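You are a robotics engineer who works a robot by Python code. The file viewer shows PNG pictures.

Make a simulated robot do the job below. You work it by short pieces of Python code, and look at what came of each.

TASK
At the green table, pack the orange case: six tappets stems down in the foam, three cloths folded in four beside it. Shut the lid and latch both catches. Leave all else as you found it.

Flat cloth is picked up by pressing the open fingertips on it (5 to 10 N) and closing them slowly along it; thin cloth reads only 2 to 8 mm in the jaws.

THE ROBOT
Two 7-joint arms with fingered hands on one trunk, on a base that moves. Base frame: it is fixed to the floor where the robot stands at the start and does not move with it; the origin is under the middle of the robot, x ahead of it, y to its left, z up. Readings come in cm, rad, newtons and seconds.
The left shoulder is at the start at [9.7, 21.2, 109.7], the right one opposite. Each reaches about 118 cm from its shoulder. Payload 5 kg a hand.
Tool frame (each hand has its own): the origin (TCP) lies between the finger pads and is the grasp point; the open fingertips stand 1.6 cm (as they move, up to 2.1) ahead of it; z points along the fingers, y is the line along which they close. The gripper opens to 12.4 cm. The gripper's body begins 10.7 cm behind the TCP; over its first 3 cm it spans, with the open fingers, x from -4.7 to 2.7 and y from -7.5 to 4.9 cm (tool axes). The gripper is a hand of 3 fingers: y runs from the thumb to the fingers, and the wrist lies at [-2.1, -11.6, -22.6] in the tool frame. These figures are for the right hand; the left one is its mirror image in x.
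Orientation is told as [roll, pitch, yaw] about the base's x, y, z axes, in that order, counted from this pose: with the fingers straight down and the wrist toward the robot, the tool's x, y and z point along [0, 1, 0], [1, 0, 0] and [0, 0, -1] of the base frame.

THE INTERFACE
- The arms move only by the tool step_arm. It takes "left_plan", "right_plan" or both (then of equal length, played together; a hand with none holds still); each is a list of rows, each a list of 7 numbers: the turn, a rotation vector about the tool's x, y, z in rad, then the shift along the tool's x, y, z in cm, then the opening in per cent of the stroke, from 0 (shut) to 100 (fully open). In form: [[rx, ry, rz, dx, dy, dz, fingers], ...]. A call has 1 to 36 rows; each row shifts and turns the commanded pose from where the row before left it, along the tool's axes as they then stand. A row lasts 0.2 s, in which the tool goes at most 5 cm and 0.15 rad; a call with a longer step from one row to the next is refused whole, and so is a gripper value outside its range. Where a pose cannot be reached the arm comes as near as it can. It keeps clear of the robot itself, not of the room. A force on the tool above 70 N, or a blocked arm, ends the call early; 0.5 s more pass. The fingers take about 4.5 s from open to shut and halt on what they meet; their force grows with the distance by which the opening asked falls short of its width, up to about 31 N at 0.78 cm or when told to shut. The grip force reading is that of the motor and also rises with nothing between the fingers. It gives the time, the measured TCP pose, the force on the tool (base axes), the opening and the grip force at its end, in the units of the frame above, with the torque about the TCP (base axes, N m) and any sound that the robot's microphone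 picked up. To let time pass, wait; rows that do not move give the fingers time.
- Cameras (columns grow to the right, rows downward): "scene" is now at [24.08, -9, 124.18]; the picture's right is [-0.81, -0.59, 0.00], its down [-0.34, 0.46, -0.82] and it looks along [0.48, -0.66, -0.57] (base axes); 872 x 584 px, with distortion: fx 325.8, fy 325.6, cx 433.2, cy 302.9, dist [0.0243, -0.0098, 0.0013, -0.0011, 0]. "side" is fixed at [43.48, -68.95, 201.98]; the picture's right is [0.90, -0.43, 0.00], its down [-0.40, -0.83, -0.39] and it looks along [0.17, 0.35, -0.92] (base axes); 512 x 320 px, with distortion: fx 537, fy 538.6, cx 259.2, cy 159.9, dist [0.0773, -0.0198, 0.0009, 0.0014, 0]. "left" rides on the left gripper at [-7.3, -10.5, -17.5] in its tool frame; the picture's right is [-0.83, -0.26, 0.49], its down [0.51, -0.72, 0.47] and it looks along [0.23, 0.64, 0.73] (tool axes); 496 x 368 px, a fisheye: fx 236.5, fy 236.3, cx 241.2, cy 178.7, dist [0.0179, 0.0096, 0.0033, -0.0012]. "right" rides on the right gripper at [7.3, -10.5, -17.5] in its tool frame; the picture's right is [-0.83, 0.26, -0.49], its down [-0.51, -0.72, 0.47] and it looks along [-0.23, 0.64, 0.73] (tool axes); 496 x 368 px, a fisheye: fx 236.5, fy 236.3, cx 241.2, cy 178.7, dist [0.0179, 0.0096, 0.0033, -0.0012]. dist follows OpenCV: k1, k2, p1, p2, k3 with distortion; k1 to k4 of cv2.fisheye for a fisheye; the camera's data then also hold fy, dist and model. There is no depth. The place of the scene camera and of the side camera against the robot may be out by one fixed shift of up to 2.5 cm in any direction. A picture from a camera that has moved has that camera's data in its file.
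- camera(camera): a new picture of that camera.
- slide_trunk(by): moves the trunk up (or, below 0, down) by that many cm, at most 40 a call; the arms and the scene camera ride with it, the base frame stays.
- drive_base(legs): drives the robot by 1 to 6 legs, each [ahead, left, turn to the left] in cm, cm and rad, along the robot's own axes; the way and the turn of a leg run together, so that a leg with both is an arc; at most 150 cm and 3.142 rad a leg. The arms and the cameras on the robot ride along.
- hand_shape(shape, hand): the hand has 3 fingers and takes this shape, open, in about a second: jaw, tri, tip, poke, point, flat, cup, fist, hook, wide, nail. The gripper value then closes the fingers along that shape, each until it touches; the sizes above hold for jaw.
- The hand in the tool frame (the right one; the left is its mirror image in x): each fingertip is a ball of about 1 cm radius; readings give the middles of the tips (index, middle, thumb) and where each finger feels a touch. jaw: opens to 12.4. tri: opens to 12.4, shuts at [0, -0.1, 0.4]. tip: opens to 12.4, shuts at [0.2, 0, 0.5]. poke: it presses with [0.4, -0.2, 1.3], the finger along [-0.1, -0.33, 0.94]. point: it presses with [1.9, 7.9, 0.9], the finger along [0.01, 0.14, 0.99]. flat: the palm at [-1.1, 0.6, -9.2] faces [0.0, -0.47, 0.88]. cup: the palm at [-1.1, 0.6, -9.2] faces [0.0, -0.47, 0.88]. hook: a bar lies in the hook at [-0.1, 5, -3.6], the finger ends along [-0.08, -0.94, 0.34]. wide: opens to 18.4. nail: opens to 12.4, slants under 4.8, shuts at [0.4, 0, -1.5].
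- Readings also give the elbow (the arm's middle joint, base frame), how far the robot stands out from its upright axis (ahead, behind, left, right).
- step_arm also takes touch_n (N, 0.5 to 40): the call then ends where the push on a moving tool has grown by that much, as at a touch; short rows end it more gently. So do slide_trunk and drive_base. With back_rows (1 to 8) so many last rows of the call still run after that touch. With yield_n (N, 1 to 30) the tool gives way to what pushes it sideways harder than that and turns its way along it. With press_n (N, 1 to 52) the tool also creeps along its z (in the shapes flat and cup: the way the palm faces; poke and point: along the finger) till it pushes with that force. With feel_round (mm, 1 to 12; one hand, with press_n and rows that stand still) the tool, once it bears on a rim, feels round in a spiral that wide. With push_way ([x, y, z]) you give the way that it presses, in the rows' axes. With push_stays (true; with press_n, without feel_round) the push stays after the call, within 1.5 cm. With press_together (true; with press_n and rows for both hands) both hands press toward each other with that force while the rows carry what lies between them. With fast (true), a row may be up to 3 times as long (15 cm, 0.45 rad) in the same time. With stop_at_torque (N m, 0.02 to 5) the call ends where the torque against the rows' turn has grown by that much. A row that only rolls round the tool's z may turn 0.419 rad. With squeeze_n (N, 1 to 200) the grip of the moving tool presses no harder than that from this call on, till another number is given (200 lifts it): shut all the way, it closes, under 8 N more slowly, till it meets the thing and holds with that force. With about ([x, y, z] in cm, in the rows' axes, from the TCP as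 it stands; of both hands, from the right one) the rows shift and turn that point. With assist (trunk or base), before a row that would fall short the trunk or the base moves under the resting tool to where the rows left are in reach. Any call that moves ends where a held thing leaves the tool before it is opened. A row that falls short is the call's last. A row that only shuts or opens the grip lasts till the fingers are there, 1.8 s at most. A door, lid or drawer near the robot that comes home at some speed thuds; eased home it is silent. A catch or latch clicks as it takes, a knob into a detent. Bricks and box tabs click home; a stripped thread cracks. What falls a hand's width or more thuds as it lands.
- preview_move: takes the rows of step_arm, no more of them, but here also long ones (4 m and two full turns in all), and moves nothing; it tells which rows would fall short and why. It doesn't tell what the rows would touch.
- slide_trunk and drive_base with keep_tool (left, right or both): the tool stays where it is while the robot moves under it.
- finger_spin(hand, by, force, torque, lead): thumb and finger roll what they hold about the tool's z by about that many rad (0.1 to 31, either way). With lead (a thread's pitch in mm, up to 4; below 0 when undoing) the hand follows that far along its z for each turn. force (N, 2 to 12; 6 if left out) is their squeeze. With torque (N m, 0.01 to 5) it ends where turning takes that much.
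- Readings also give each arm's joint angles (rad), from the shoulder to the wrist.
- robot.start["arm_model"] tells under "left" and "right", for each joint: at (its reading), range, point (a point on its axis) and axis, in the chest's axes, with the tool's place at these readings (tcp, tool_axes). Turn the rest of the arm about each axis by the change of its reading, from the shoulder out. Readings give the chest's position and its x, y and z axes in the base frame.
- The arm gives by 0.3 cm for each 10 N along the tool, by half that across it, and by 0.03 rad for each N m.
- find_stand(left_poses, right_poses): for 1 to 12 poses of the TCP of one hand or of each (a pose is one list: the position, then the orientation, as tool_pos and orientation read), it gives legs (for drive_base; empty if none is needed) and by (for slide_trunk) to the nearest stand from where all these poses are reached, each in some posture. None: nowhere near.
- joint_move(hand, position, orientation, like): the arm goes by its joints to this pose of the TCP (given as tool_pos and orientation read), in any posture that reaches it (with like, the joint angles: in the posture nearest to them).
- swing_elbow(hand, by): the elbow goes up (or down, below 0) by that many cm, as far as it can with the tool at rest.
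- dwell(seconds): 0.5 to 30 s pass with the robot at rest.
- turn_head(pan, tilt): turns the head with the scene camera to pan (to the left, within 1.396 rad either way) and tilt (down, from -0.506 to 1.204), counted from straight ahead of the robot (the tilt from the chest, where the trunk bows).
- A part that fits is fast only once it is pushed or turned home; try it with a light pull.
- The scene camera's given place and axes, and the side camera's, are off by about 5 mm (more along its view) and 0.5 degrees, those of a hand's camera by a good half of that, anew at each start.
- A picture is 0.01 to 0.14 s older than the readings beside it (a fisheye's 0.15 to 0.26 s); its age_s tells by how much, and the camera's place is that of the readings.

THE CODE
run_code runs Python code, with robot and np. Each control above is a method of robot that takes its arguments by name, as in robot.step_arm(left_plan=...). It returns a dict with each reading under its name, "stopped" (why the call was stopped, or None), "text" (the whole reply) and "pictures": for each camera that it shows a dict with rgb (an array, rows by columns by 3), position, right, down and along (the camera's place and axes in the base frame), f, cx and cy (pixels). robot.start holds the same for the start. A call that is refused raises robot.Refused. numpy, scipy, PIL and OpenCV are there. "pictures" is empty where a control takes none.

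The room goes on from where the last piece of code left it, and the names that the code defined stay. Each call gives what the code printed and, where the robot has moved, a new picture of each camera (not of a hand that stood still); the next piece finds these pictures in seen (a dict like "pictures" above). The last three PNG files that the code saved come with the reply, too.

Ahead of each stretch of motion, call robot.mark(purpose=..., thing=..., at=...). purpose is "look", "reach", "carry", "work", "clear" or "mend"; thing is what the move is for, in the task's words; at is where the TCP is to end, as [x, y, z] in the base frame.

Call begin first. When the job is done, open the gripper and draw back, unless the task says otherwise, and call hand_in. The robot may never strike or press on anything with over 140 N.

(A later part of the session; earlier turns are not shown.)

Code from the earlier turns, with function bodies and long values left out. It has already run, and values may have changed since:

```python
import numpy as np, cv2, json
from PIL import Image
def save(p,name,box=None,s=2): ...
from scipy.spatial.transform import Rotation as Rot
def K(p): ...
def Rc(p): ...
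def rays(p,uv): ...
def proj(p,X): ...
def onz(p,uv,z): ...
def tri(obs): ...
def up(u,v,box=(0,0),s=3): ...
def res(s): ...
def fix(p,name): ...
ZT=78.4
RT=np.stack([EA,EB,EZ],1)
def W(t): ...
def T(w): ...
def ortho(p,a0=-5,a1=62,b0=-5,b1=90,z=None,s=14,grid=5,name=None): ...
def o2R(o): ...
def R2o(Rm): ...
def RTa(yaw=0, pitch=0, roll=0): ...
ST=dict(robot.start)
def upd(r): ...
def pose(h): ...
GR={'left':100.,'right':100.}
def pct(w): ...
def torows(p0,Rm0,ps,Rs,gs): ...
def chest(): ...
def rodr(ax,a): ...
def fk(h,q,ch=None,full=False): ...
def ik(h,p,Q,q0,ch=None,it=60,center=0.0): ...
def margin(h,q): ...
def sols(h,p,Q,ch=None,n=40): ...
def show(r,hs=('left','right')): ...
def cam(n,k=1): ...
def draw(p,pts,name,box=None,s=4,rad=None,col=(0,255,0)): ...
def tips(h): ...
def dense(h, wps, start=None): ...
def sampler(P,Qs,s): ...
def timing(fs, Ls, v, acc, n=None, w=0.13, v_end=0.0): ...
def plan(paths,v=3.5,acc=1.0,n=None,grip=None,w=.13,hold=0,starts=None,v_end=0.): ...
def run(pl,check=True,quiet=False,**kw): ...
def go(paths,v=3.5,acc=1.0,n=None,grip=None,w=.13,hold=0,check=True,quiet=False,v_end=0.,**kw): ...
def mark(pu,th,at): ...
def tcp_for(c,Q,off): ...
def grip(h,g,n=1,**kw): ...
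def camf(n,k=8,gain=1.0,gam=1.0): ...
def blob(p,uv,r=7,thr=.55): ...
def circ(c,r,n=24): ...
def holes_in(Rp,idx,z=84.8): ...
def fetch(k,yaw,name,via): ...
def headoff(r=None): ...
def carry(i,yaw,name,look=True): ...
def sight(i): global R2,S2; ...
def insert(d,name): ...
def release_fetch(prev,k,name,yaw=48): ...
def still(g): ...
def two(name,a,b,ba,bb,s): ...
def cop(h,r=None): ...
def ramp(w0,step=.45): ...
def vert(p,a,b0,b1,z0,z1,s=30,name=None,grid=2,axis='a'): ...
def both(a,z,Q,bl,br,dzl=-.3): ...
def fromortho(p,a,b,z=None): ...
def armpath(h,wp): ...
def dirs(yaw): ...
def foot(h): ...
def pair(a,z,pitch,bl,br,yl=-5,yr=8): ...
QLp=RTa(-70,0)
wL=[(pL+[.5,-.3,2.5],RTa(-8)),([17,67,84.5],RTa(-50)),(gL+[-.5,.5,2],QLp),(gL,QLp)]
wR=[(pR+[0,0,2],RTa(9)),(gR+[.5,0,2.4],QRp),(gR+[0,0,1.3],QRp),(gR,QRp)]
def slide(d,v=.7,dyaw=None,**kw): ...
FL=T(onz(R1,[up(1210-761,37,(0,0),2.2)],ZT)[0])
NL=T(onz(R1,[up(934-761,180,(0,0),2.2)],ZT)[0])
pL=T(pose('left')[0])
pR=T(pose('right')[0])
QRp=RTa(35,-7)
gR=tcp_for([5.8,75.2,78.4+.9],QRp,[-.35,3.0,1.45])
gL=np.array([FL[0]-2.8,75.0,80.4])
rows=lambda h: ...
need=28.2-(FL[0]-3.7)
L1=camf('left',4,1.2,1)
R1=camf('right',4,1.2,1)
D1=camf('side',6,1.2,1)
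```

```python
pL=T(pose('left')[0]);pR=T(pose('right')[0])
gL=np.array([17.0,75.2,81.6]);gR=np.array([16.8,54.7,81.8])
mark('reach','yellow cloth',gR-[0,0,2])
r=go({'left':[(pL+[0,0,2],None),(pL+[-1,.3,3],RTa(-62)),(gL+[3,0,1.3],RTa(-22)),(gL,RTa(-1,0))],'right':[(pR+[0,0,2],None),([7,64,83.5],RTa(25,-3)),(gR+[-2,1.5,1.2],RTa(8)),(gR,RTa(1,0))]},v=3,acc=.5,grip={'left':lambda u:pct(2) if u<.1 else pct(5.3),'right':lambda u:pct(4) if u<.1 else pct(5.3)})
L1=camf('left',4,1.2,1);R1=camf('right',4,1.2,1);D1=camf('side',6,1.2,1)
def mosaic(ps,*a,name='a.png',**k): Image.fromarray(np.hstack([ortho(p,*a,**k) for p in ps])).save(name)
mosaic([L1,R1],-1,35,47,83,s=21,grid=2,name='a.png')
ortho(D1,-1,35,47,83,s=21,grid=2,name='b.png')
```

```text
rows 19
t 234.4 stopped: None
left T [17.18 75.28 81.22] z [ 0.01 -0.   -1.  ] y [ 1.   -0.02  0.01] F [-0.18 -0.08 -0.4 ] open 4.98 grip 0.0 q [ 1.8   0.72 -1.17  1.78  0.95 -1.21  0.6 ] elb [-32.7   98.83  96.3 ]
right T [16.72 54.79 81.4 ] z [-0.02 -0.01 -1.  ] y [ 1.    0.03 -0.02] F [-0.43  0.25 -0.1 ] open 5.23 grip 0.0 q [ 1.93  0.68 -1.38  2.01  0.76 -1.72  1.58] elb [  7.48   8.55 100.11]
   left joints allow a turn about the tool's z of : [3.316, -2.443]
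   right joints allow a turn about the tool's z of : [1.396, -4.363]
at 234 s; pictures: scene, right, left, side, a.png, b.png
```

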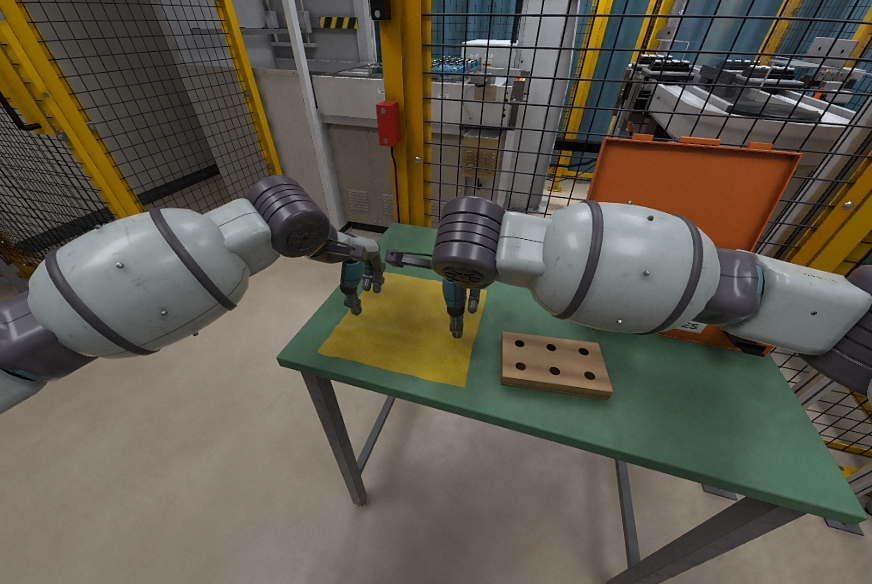

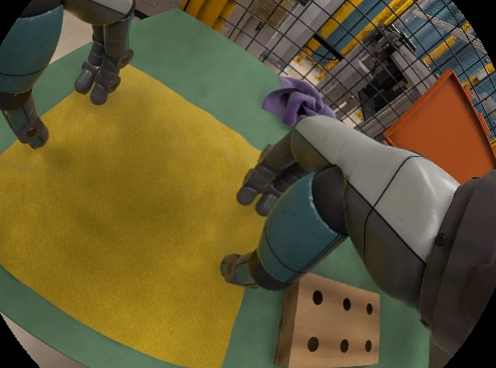

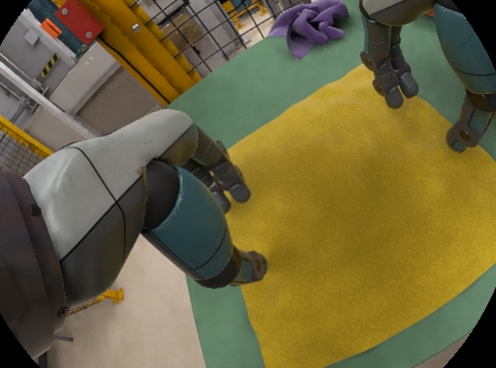

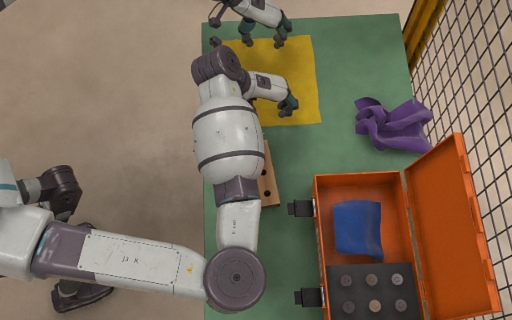

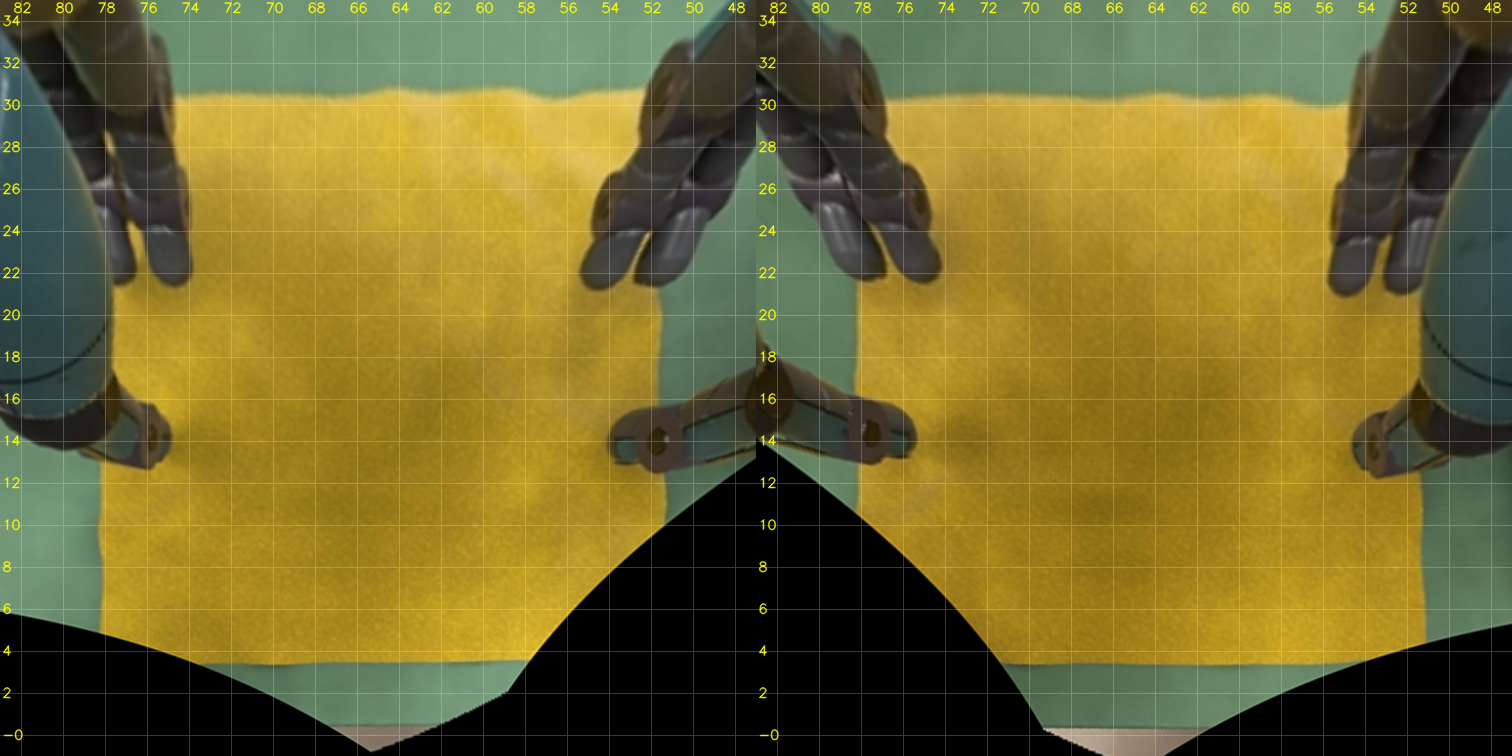

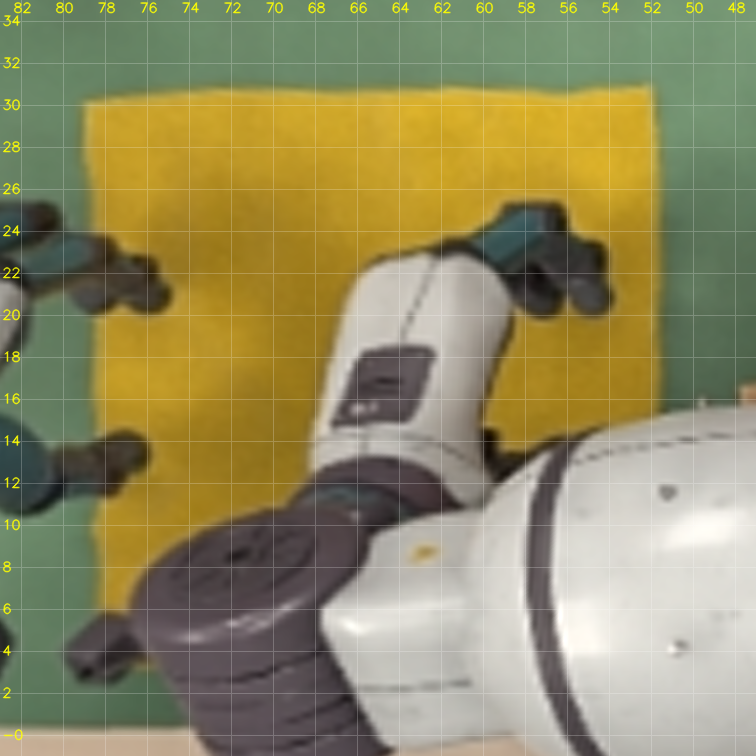

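```python
gL=np.array([16.95,75.0,80.2]);gR=np.array([16.85,54.7,80.4])
mark('reach','yellow cloth',gR-[0,0,.6])
r=go({'left':[(gL,RTa(0,-.3))],'right':[(gR,RTa(0,0))]},v=.8,acc=.5,quiet=True)
rows=lambda h:[[0,0,0,0,0,.3,GR[h]]]+[still(GR[h])]*4
r=show(robot.step_arm(left_plan=rows('left'),right_plan=rows('right'),press_n=9));print(cop('left'),cop('right'))
mark('work','yellow cloth',gR-[0,0,.6])
rows=[still(pct(w)) for w in ramp(5.2)]
r=show(robot.step_arm(left_plan=rows,right_plan=rows,press_n=9,squeeze_n=12));GR['left']=GR['right']=0
print(cop('left'),cop('right'));print(ST['left_fingertips'],ST['right_fingertips'])
L1=camf('left',4,1.2,1);R1=camf('right',4,1.2,1);D1=camf('side',6,1.2,1)
two('a.png',L1,R1,(190,30,496,360),(0,30,306,360),2.5)
mosaic([L1,R1],-1,35,47,83,s=21,grid=2,name='b.png')
```

```text
t 236.7 stopped: None
left T [16.92 74.91 79.51] z [-0.01 -0.   -1.  ] y [ 1.   -0.01 -0.  ] F [-0.28  1.18  8.9 ] open 5.19 grip 0.0 q [ 1.77  0.71 -1.18  1.78  0.93 -1.21  0.61] elb [-32.67  98.51  95.53]
right T [16.81 54.73 79.7 ] z [ 0.  0. -1.] y [ 1.   -0.01  0.  ] F [0.28 0.12 9.7 ] open 5.26 grip 0.0 q [ 1.91  0.68 -1.41  2.01  0.72 -1.71  1.63] elb [ 7.28  8.56 99.42]
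   left_mean force : [0.27, 1.03, 6.93]
   left_touch : [[-1.36, 3.79, 1.64], [1.05, 3.38, 1.54], [-0.38, -4.13, 1.66]]
   right_mean force : [0.04, -0.27, 7.33]
   right_touch : [None, None, [0.55, -4.14, 1.72]]
   left joints allow a turn about the tool's z of : [3.316, -2.443]
   right joints allow a turn about the tool's z of : [1.396, -4.363]
(array([-1.1 ,  0.81]), array([ 1.16, -0.33, -8.9 ])) (array([-0.28, -3.3 ]), array([ 0.14,  0.31, -9.7 ]))
t 238.1 stopped: stopped in row 3 (left hand): the held thing left the tool; the commanded pose is now the measured one
left T [17.1  74.89 79.53] z [ 0. -0. -1.] y [ 1.   -0.01  0.  ] F [-0.75  0.23  3.7 ] open 3.8 grip 0.0 q [ 1.77  0.71 -1.17  1.78  0.93 -1.2   0.62] elb [-32.75  98.46  95.41]
right T [16.86 54.78 79.58] z [ 0.01  0.   -1.  ] y [ 1.   -0.01  0.01] F [-0.62  0.18  1.8 ] open 2.96 grip 8.0 q [ 1.91  0.68 -1.41  2.01  0.71 -1.71  1.63] elb [ 7.26  8.55 99.31]
   left_mean force : [1.67, -0.58, 7.0]
   left_touch : [[-1.39, 3.04, 1.76], None, [-0.53, -3.47, 1.53]]
   right_mean force : [-0.21, 0.4, 6.83]
   right_touch : [None, None, [0.68, -2.15, 1.46]]
   left joints allow a turn about the tool's z of : [3.316, -2.443]
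   right joints allow a turn about the tool's z of : [1.396, -4.363]
   stopped in row 3 (left hand) : the held thing left the tool; the commanded pose is now the measured one
(array([-1.84,  3.09]), array([ 0.21, -0.74, -3.7 ])) (array([0.84, 4.29]), array([ 0.18, -0.6 , -1.81]))
[[-0.84, 3.03, 0.49], [1.58, 2.92, 0.52], [-0.03, -3.15, 0.39]] [[0.84, 2.02, 0.39], [-1.52, 2.39, 0.43], [0.04, -1.82, 0.23]]
at 239 s; pictures: scene, right, left, side, a.png, b.png
```

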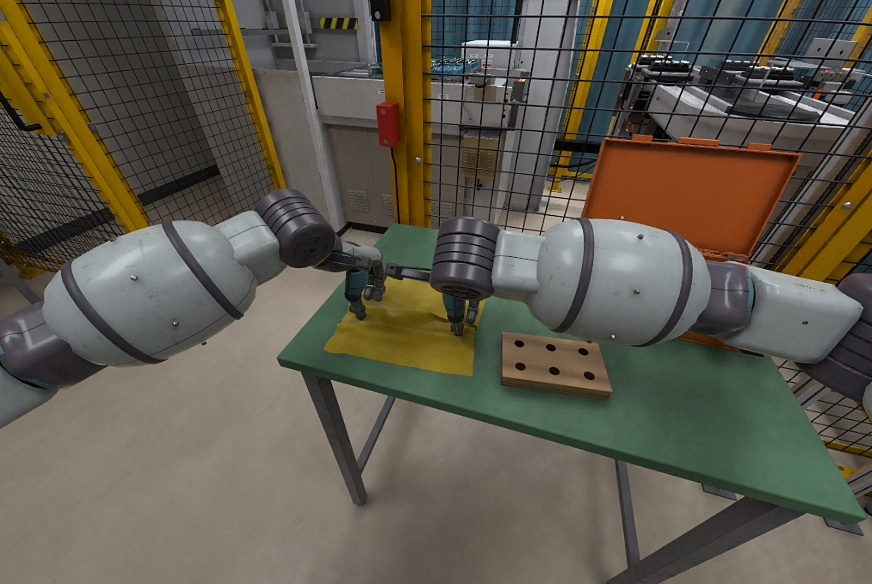

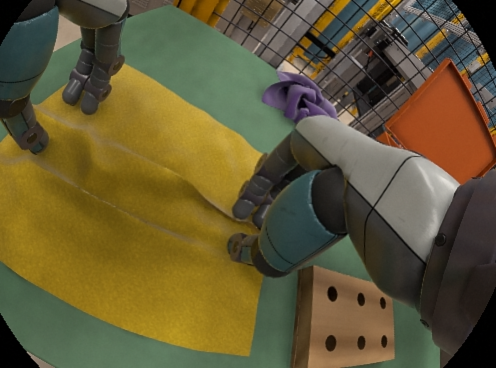

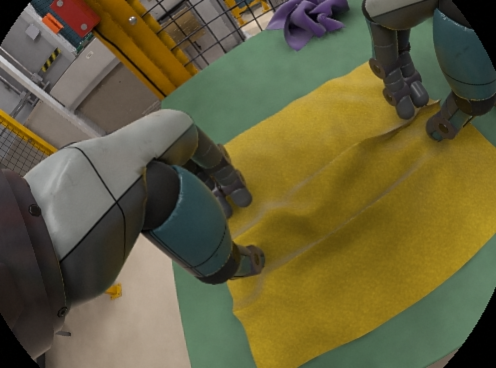

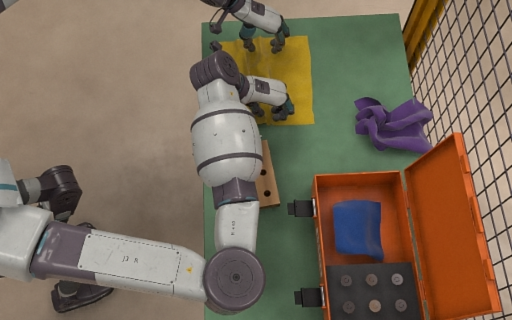

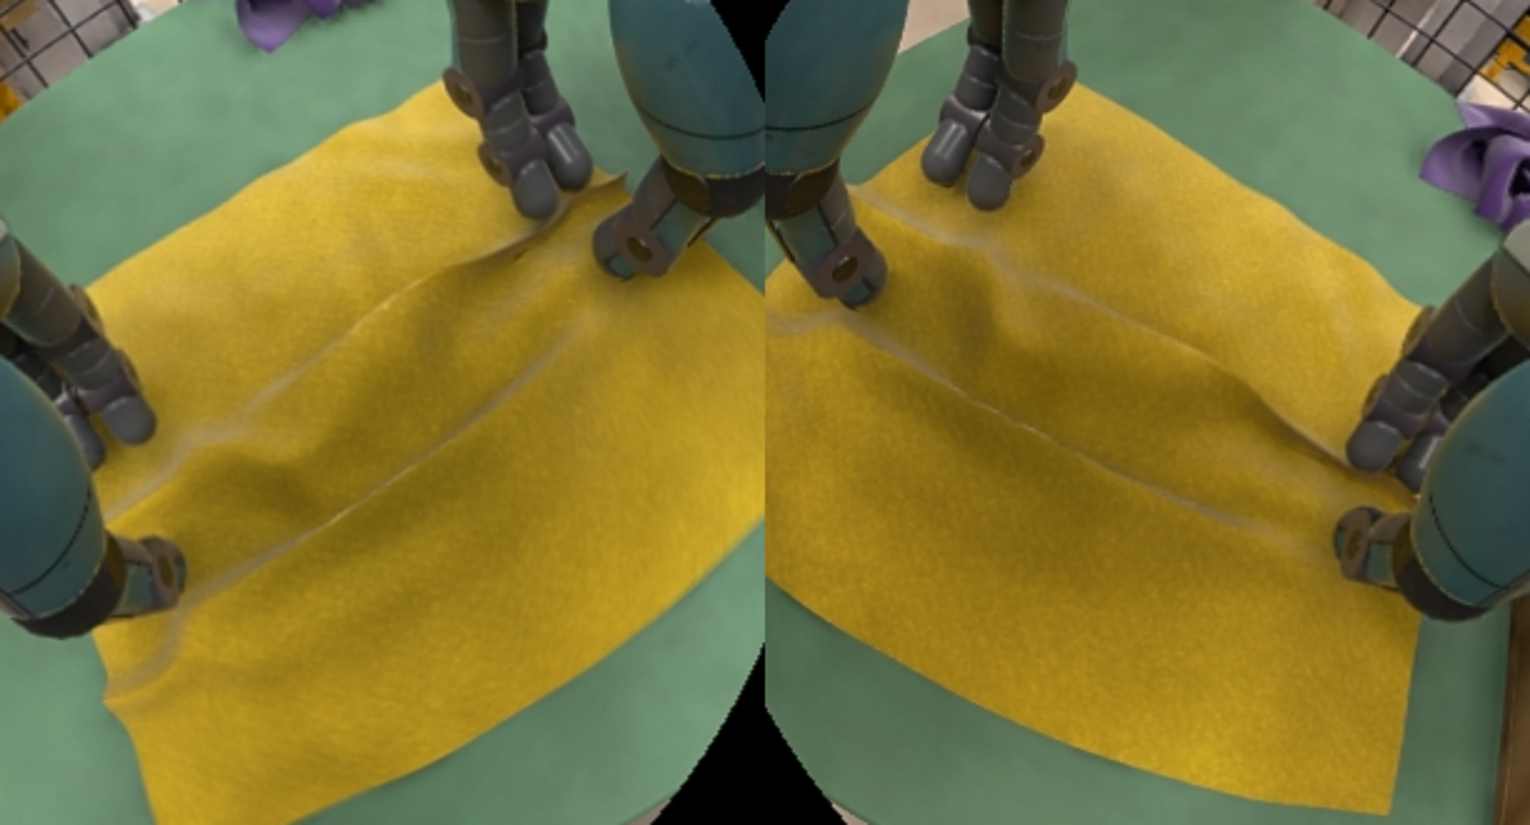

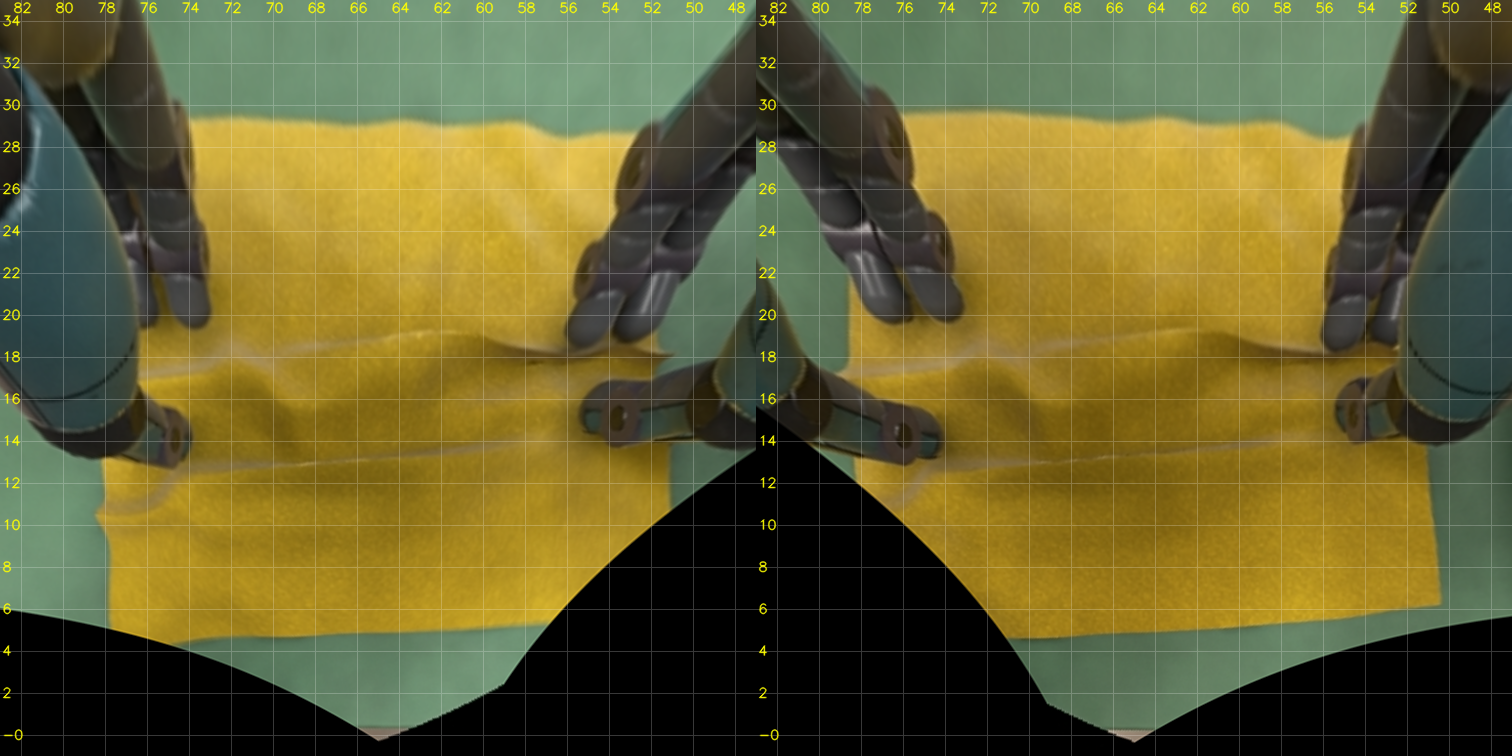

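```python
wl=[3.8,3.8]+ramp(3.8);wr=[min(w,2.9) for w in wl]
r=show(robot.step_arm(left_plan=[still(pct(w)) for w in wl],right_plan=[still(pct(w)) for w in wr],press_n=9,squeeze_n=12));GR['left']=GR['right']=0
print(cop('left'),cop('right'));print(ST['left_fingertips'],ST['right_fingertips'])
L1=camf('left',4,1.2,1);R1=camf('right',4,1.2,1);D1=camf('side',6,1.2,1)
two('a.png',L1,R1,(190,30,496,360),(0,30,306,360),2.5)
mosaic([L1,R1],-1,35,47,83,s=21,grid=2,name='b.png')
```

```text
t 242.3 stopped: None
left T [17.13 74.87 79.29] z [ 0.01 -0.   -1.  ] y [ 1.   -0.01  0.01] F [0.86 0.79 8.8 ] open 1.43 grip 12.1 q [ 1.77  0.71 -1.17  1.78  0.92 -1.2   0.62] elb [-32.85  98.43  95.2 ]
right T [16.94 54.75 79.5 ] z [ 0.02  0.   -1.  ] y [ 1.   -0.01  0.02] F [ 1.3 -0.   9.3] open 1.09 grip 11.9 q [ 1.91  0.68 -1.41  2.01  0.7  -1.71  1.63] elb [ 7.21  8.42 99.2 ]
   left_mean force : [0.7, -0.42, 8.04]
   left_touch : [[-1.3, 1.05, 1.41], None, None]
   right_mean force : [0.4, 0.09, 8.1]
   right_touch : [[1.43, 1.08, 1.41], None, [0.7, -0.9, 1.41]]
   left joints allow a turn about the tool's z of : [3.316, -2.443]
   right joints allow a turn about the tool's z of : [1.396, -4.363]
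(array([-1.1 ,  0.75]), array([ 0.76,  0.92, -8.8 ])) (array([0.47, 2.02]), array([ 0.06,  1.45, -9.28]))
[[-0.72, 1.03, 0.21], [1.52, 1.35, 0.25], [-0.17, -0.77, 0.0]] [[0.99, 1.17, 0.31], [-1.51, 1.06, 0.35], [0.13, -0.57, 0.15]]
at 242 s; pictures: scene, right, left, side, a.png, b.png
```

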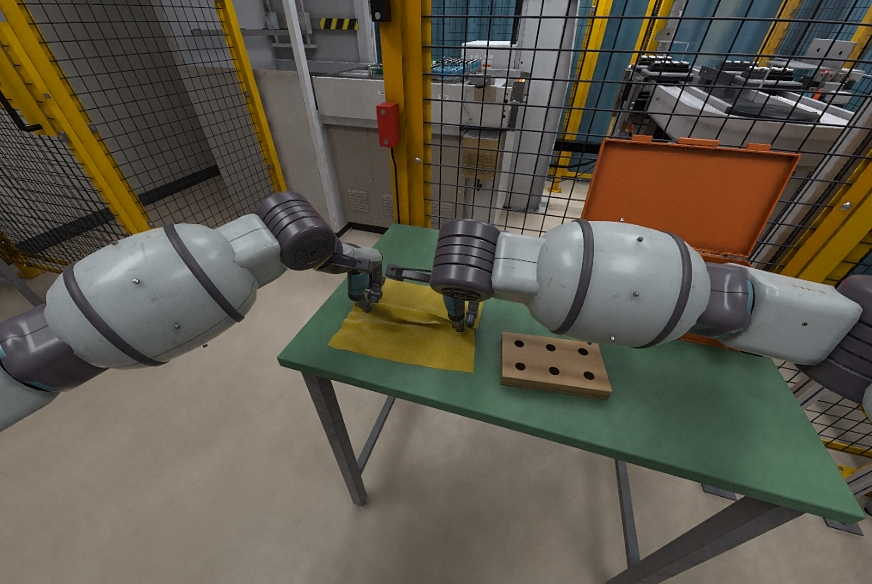

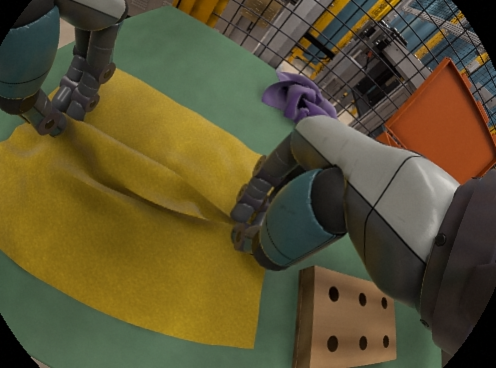

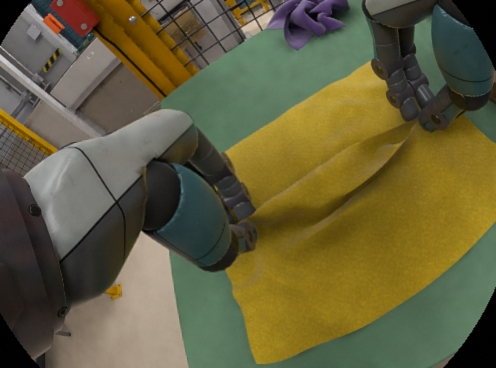

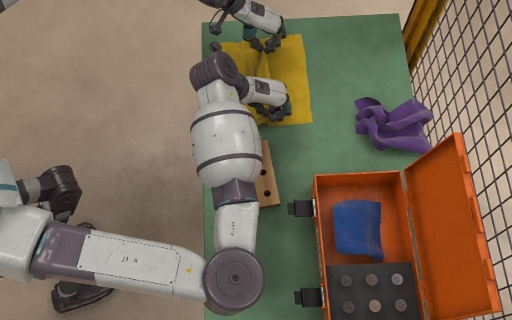

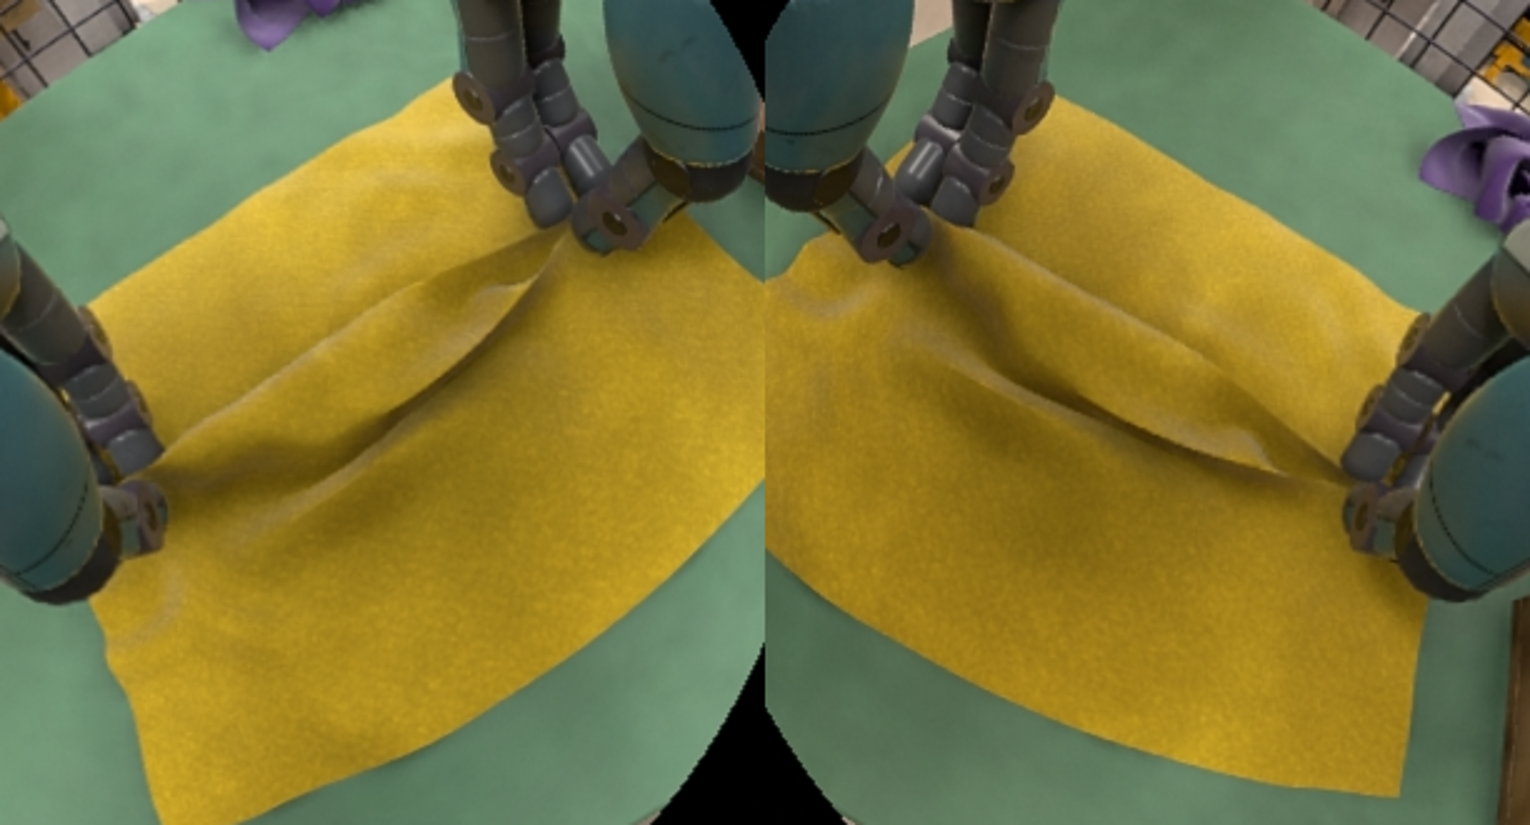

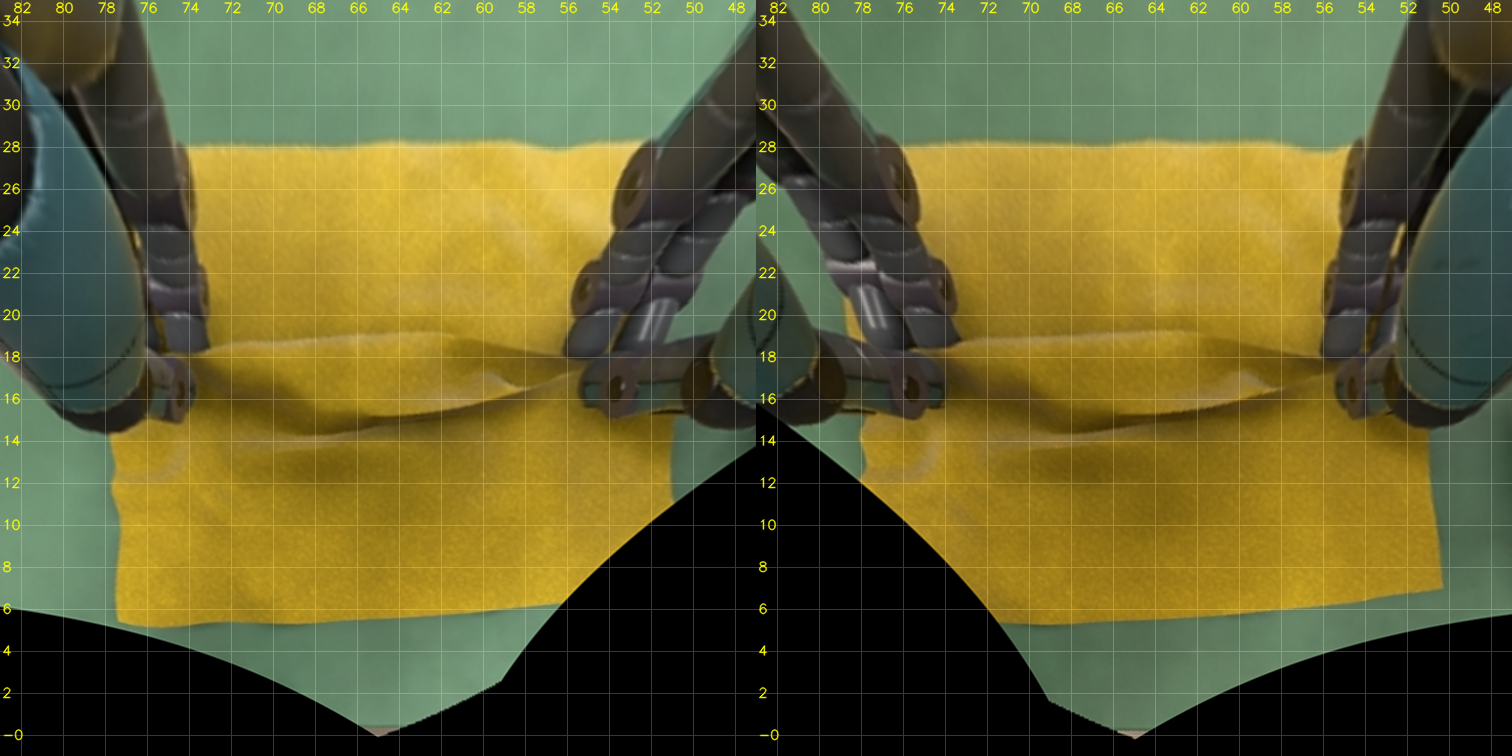

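```python
print(ST.keys())
ps=camf('scene',3); pd=camf('side',3)
save(ps,'s.png',None,1) if False else None
```

```text
dict_keys(['stopped', 'text', 't', 'left_tool_pos', 'left_orientation', 'left_ft_force', 'left_torque', 'left_opening', 'left_grasp_force', 'left_shape', 'left_fingertips', 'left_joint angles', 'left_elbow', 'right_tool_pos', 'right_orientation', 'right_ft_force', 'right_torque', 'right_opening', 'right_grasp_force', 'right_shape', 'right_fingertips', 'right_joint angles', 'right_elbow', 'trunk travel left (down, up)', 'robot x, y, heading', 'stands out', 'chest position', 'chest axes', 'head pan, tilt', 'pictures', 'arm_model', "right joints allow a turn about the tool's z of", 'left_mean force', 'right_mean force', 'right_touch', 'stopped in row 8 (right hand)', 'stopped in row 9 (right hand)', 'stopped in row 3 (right hand)', "left joints allow a turn about the tool's z of", 'left_touch', 'stopped in row 5 (left hand)', 'stopped in row 3 (left hand)'])
at 242 s; pictures: none, as the robot has not moved
```

```python
save(ps,'s.png',None,1.6); save(pd,'d.png',None,2.5)
pl_=camf('left',3); pr_=camf('right',3)
two('h.png',pl_,pr_,(0,0,496,368),(0,0,496,368),1.6)
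for h in ('left','right'):
    p,Q=pose(h);print(h,T(p),RT.T@Q, ST[h+'_joint angles'])
```

```text
left [17.13 74.87 79.29] [[ 0.01  1.    0.01]
 [ 1.   -0.01 -0.  ]
 [-0.    0.01 -1.  ]] [1.766, 0.71, -1.169, 1.778, 0.918, -1.196, 0.618]
right [16.94 54.75 79.5 ] [[ 0.01  1.    0.02]
 [ 1.   -0.01  0.  ]
 [ 0.    0.02 -1.  ]] [1.906, 0.682, -1.408, 2.011, 0.702, -1.709, 1.634]
at 242 s; pictures: s.png, d.png, h.png
```

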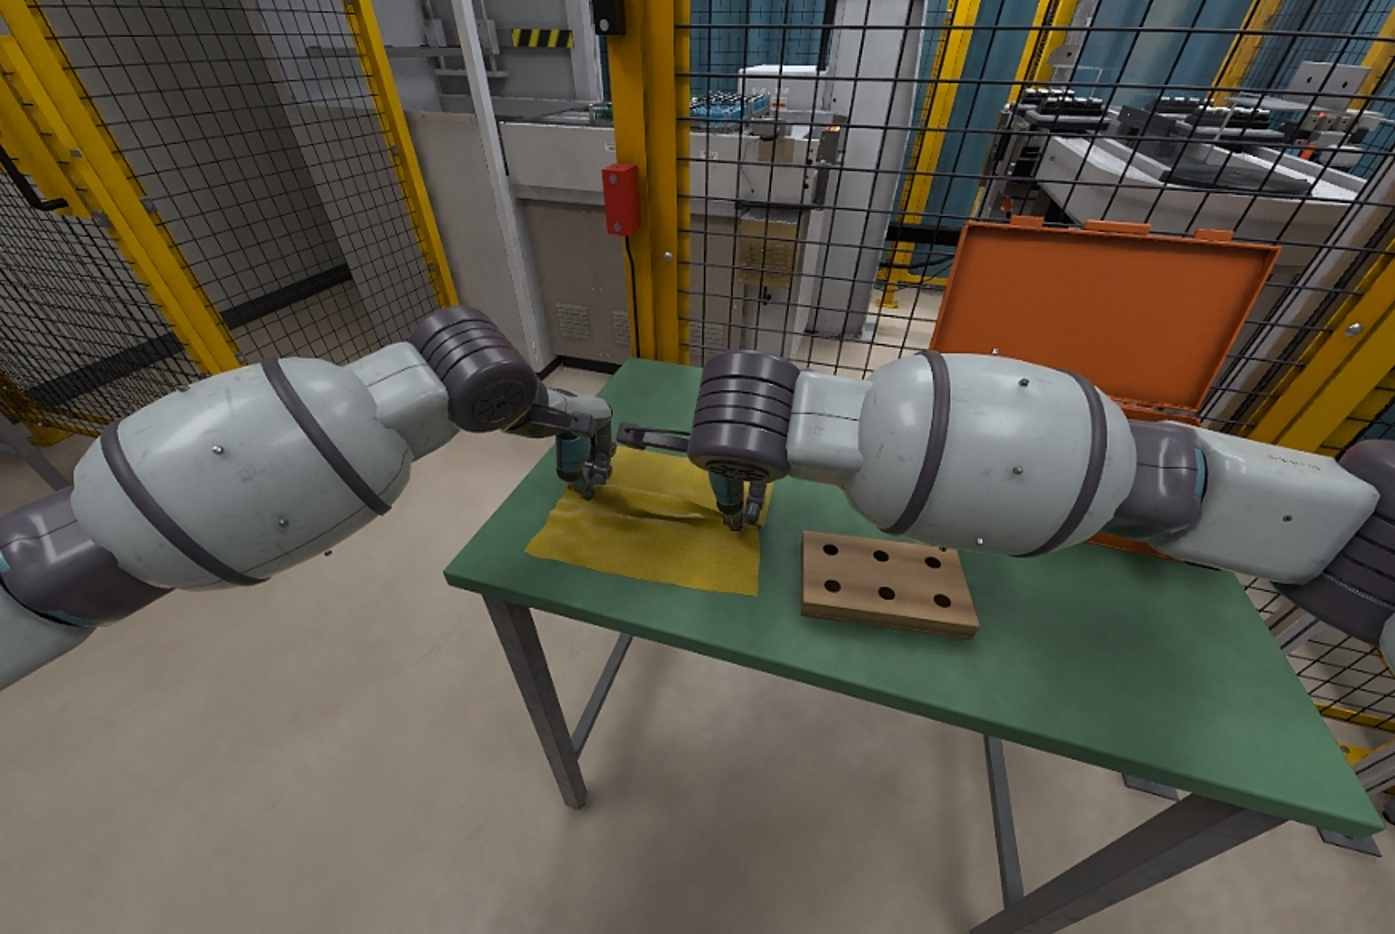

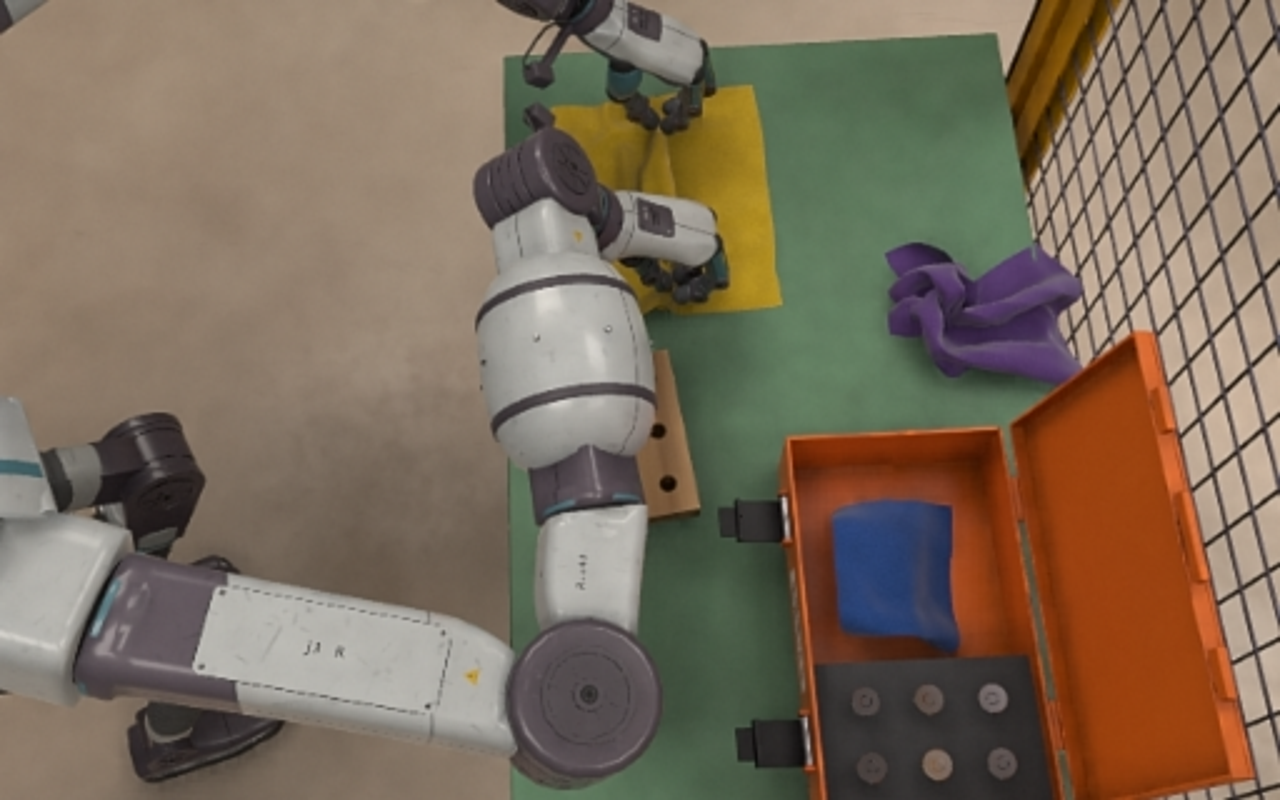

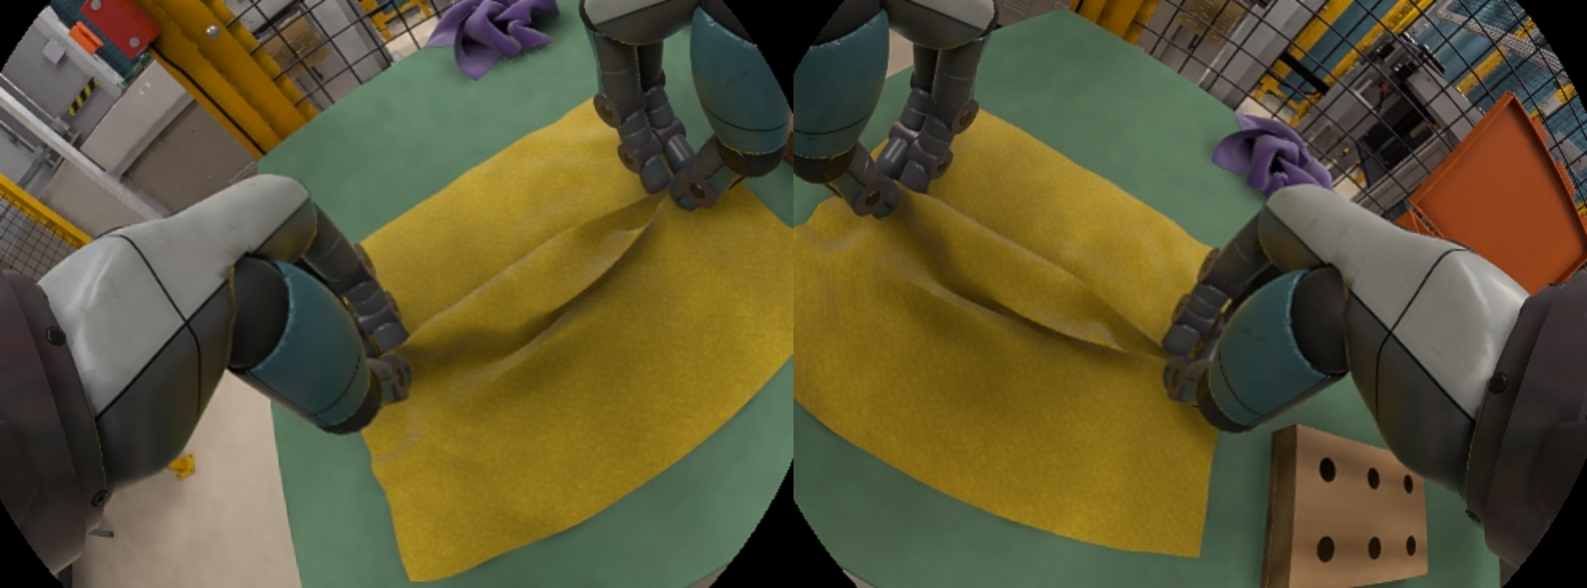

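```python
mark('work','yellow cloth: first fold',[17.5,55,84.5])
r=go({'left':[([17.6,75.0,84.3],None)],'right':[([17.5,54.65,84.5],None)]},v=1.3,acc=.5,squeeze_n=12)
pl_=camf('left',2); pr_=camf('right',2)
two('h.png',pl_,pr_,(0,0,496,368),(0,0,496,368),1.6)
```

```text
rows 7
t 244.2 stopped: None
left T [17.56 75.02 83.66] z [-0. -0. -1.] y [ 1.   -0.01 -0.  ] F [-0.18 -0.08 -0.2 ] open 0.97 grip 11.6 q [ 1.82  0.7  -1.14  1.78  0.97 -1.26  0.6 ] elb [-31.77  98.44  96.99]
right T [17.51 54.68 83.89] z [ 0.01  0.   -1.  ] y [ 1.   -0.01  0.01] F [-0.48  0.12 -0.3 ] open 0.68 grip 12.3 q [ 1.96  0.68 -1.37  2.01  0.77 -1.75  1.6 ] elb [  7.68   8.62 101.28]
   left joints allow a turn about the tool's z of : [3.316, -2.443]
   right joints allow a turn about the tool's z of : [1.396, -4.363]
at 244 s; pictures: scene, right, left, side, h.png
```

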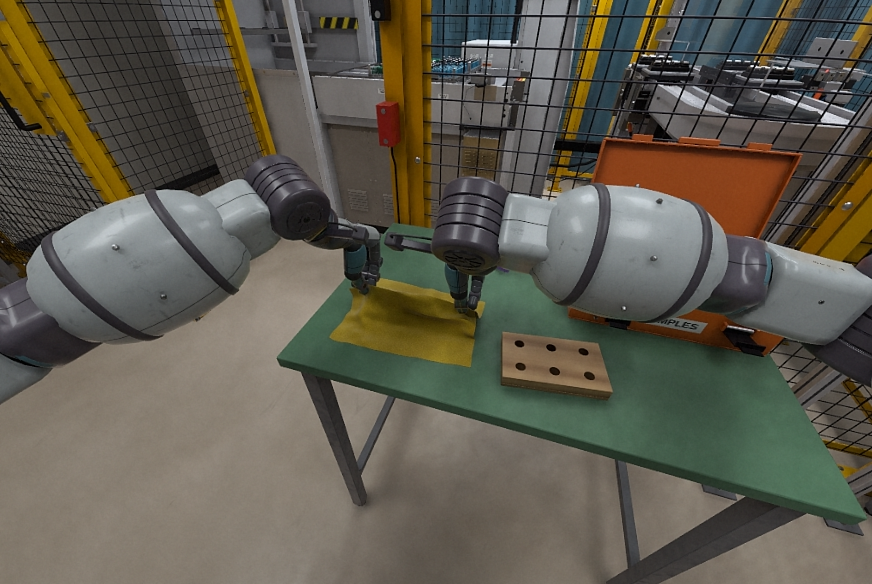

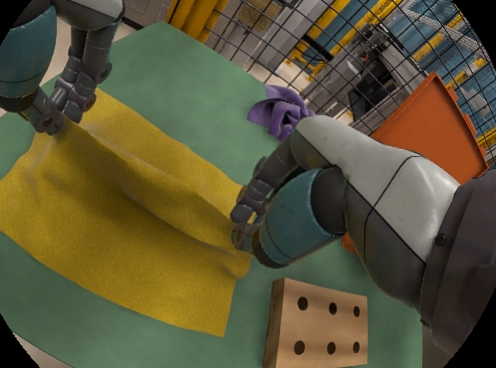

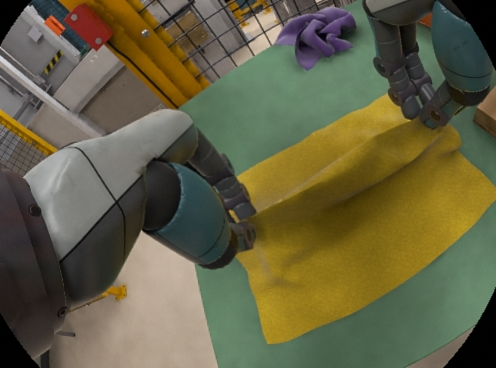

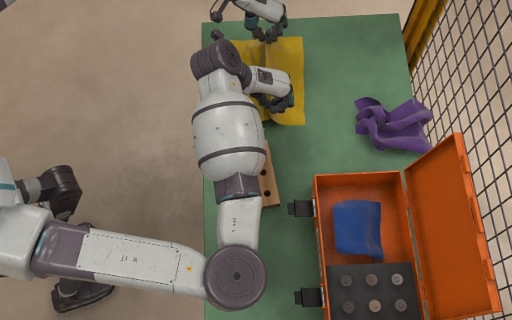

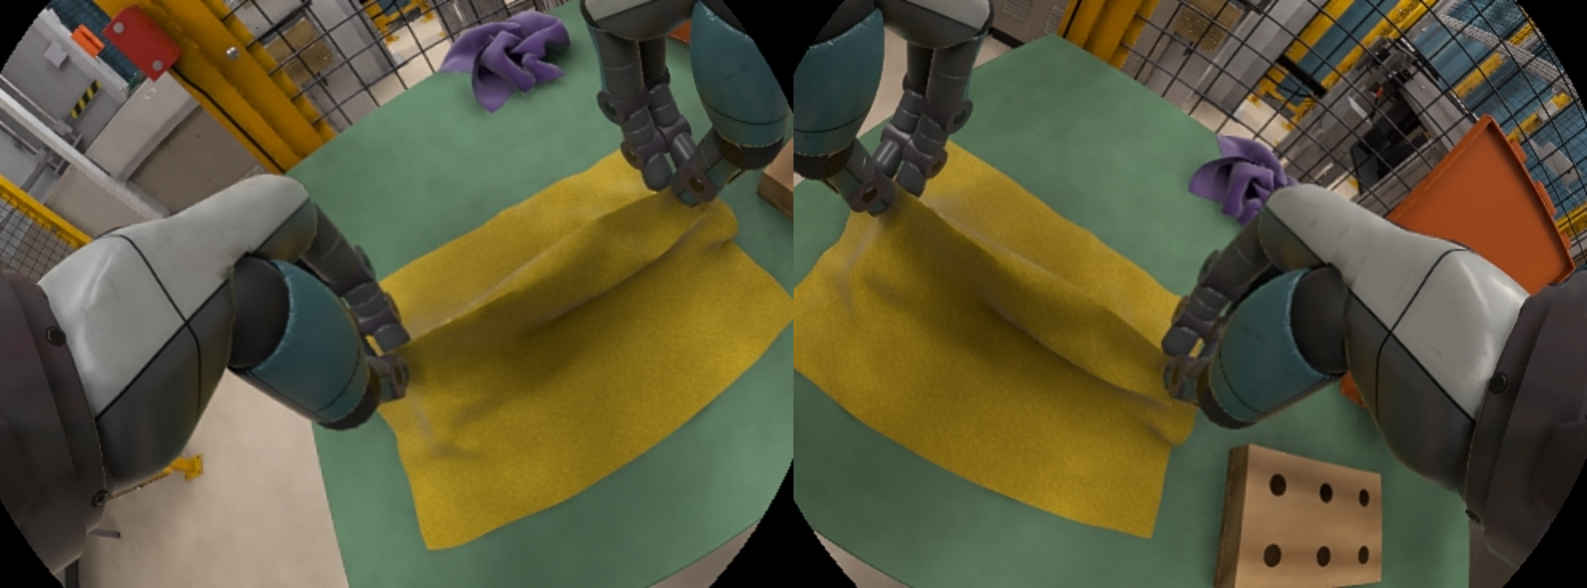

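```python
mark('work','yellow cloth: first fold',[27,55,95])
r=go({'left':[([20,75.0,91.3],RTa(-1,1)),([27,75.1,94.8],RTa(-3,3))],'right':[([20,54.7,91.5],RTa(2,1)),([27,54.7,95],RTa(5,3))]},v=2.2,acc=.6,squeeze_n=12)
pl_=camf('left',2); pr_=camf('right',2)
two('h.png',pl_,pr_,(0,0,496,368),(0,0,496,368),1.6)
ps=camf('scene',3);save(ps,'s.png',(280,170,600,400),4)
```

```text
rows 11
t 246.9 stopped: None
left T [27.   75.08 94.79] z [ 0.05  0.   -1.  ] y [ 1.   -0.05  0.05] F [-0.24 -0.21 -0.2 ] open 0.96 grip 12.1 q [ 1.99  0.54 -1.1   1.51  1.07 -1.28  0.43] elb [-24.12  94.61 102.72]
right T [26.97 54.68 95.05] z [ 0.05  0.01 -1.  ] y [1.   0.09 0.05] F [-0.6  0.4 -0.2] open 0.68 grip 12.2 q [ 2.1   0.69 -1.29  1.82  0.86 -1.65  1.32] elb [  8.36   8.57 107.12]
   left joints allow a turn about the tool's z of : [1.92, -2.793]
   right joints allow a turn about the tool's z of : [1.92, -4.014]
at 248 s; pictures: scene, right, left, side, h.png, s.png
```

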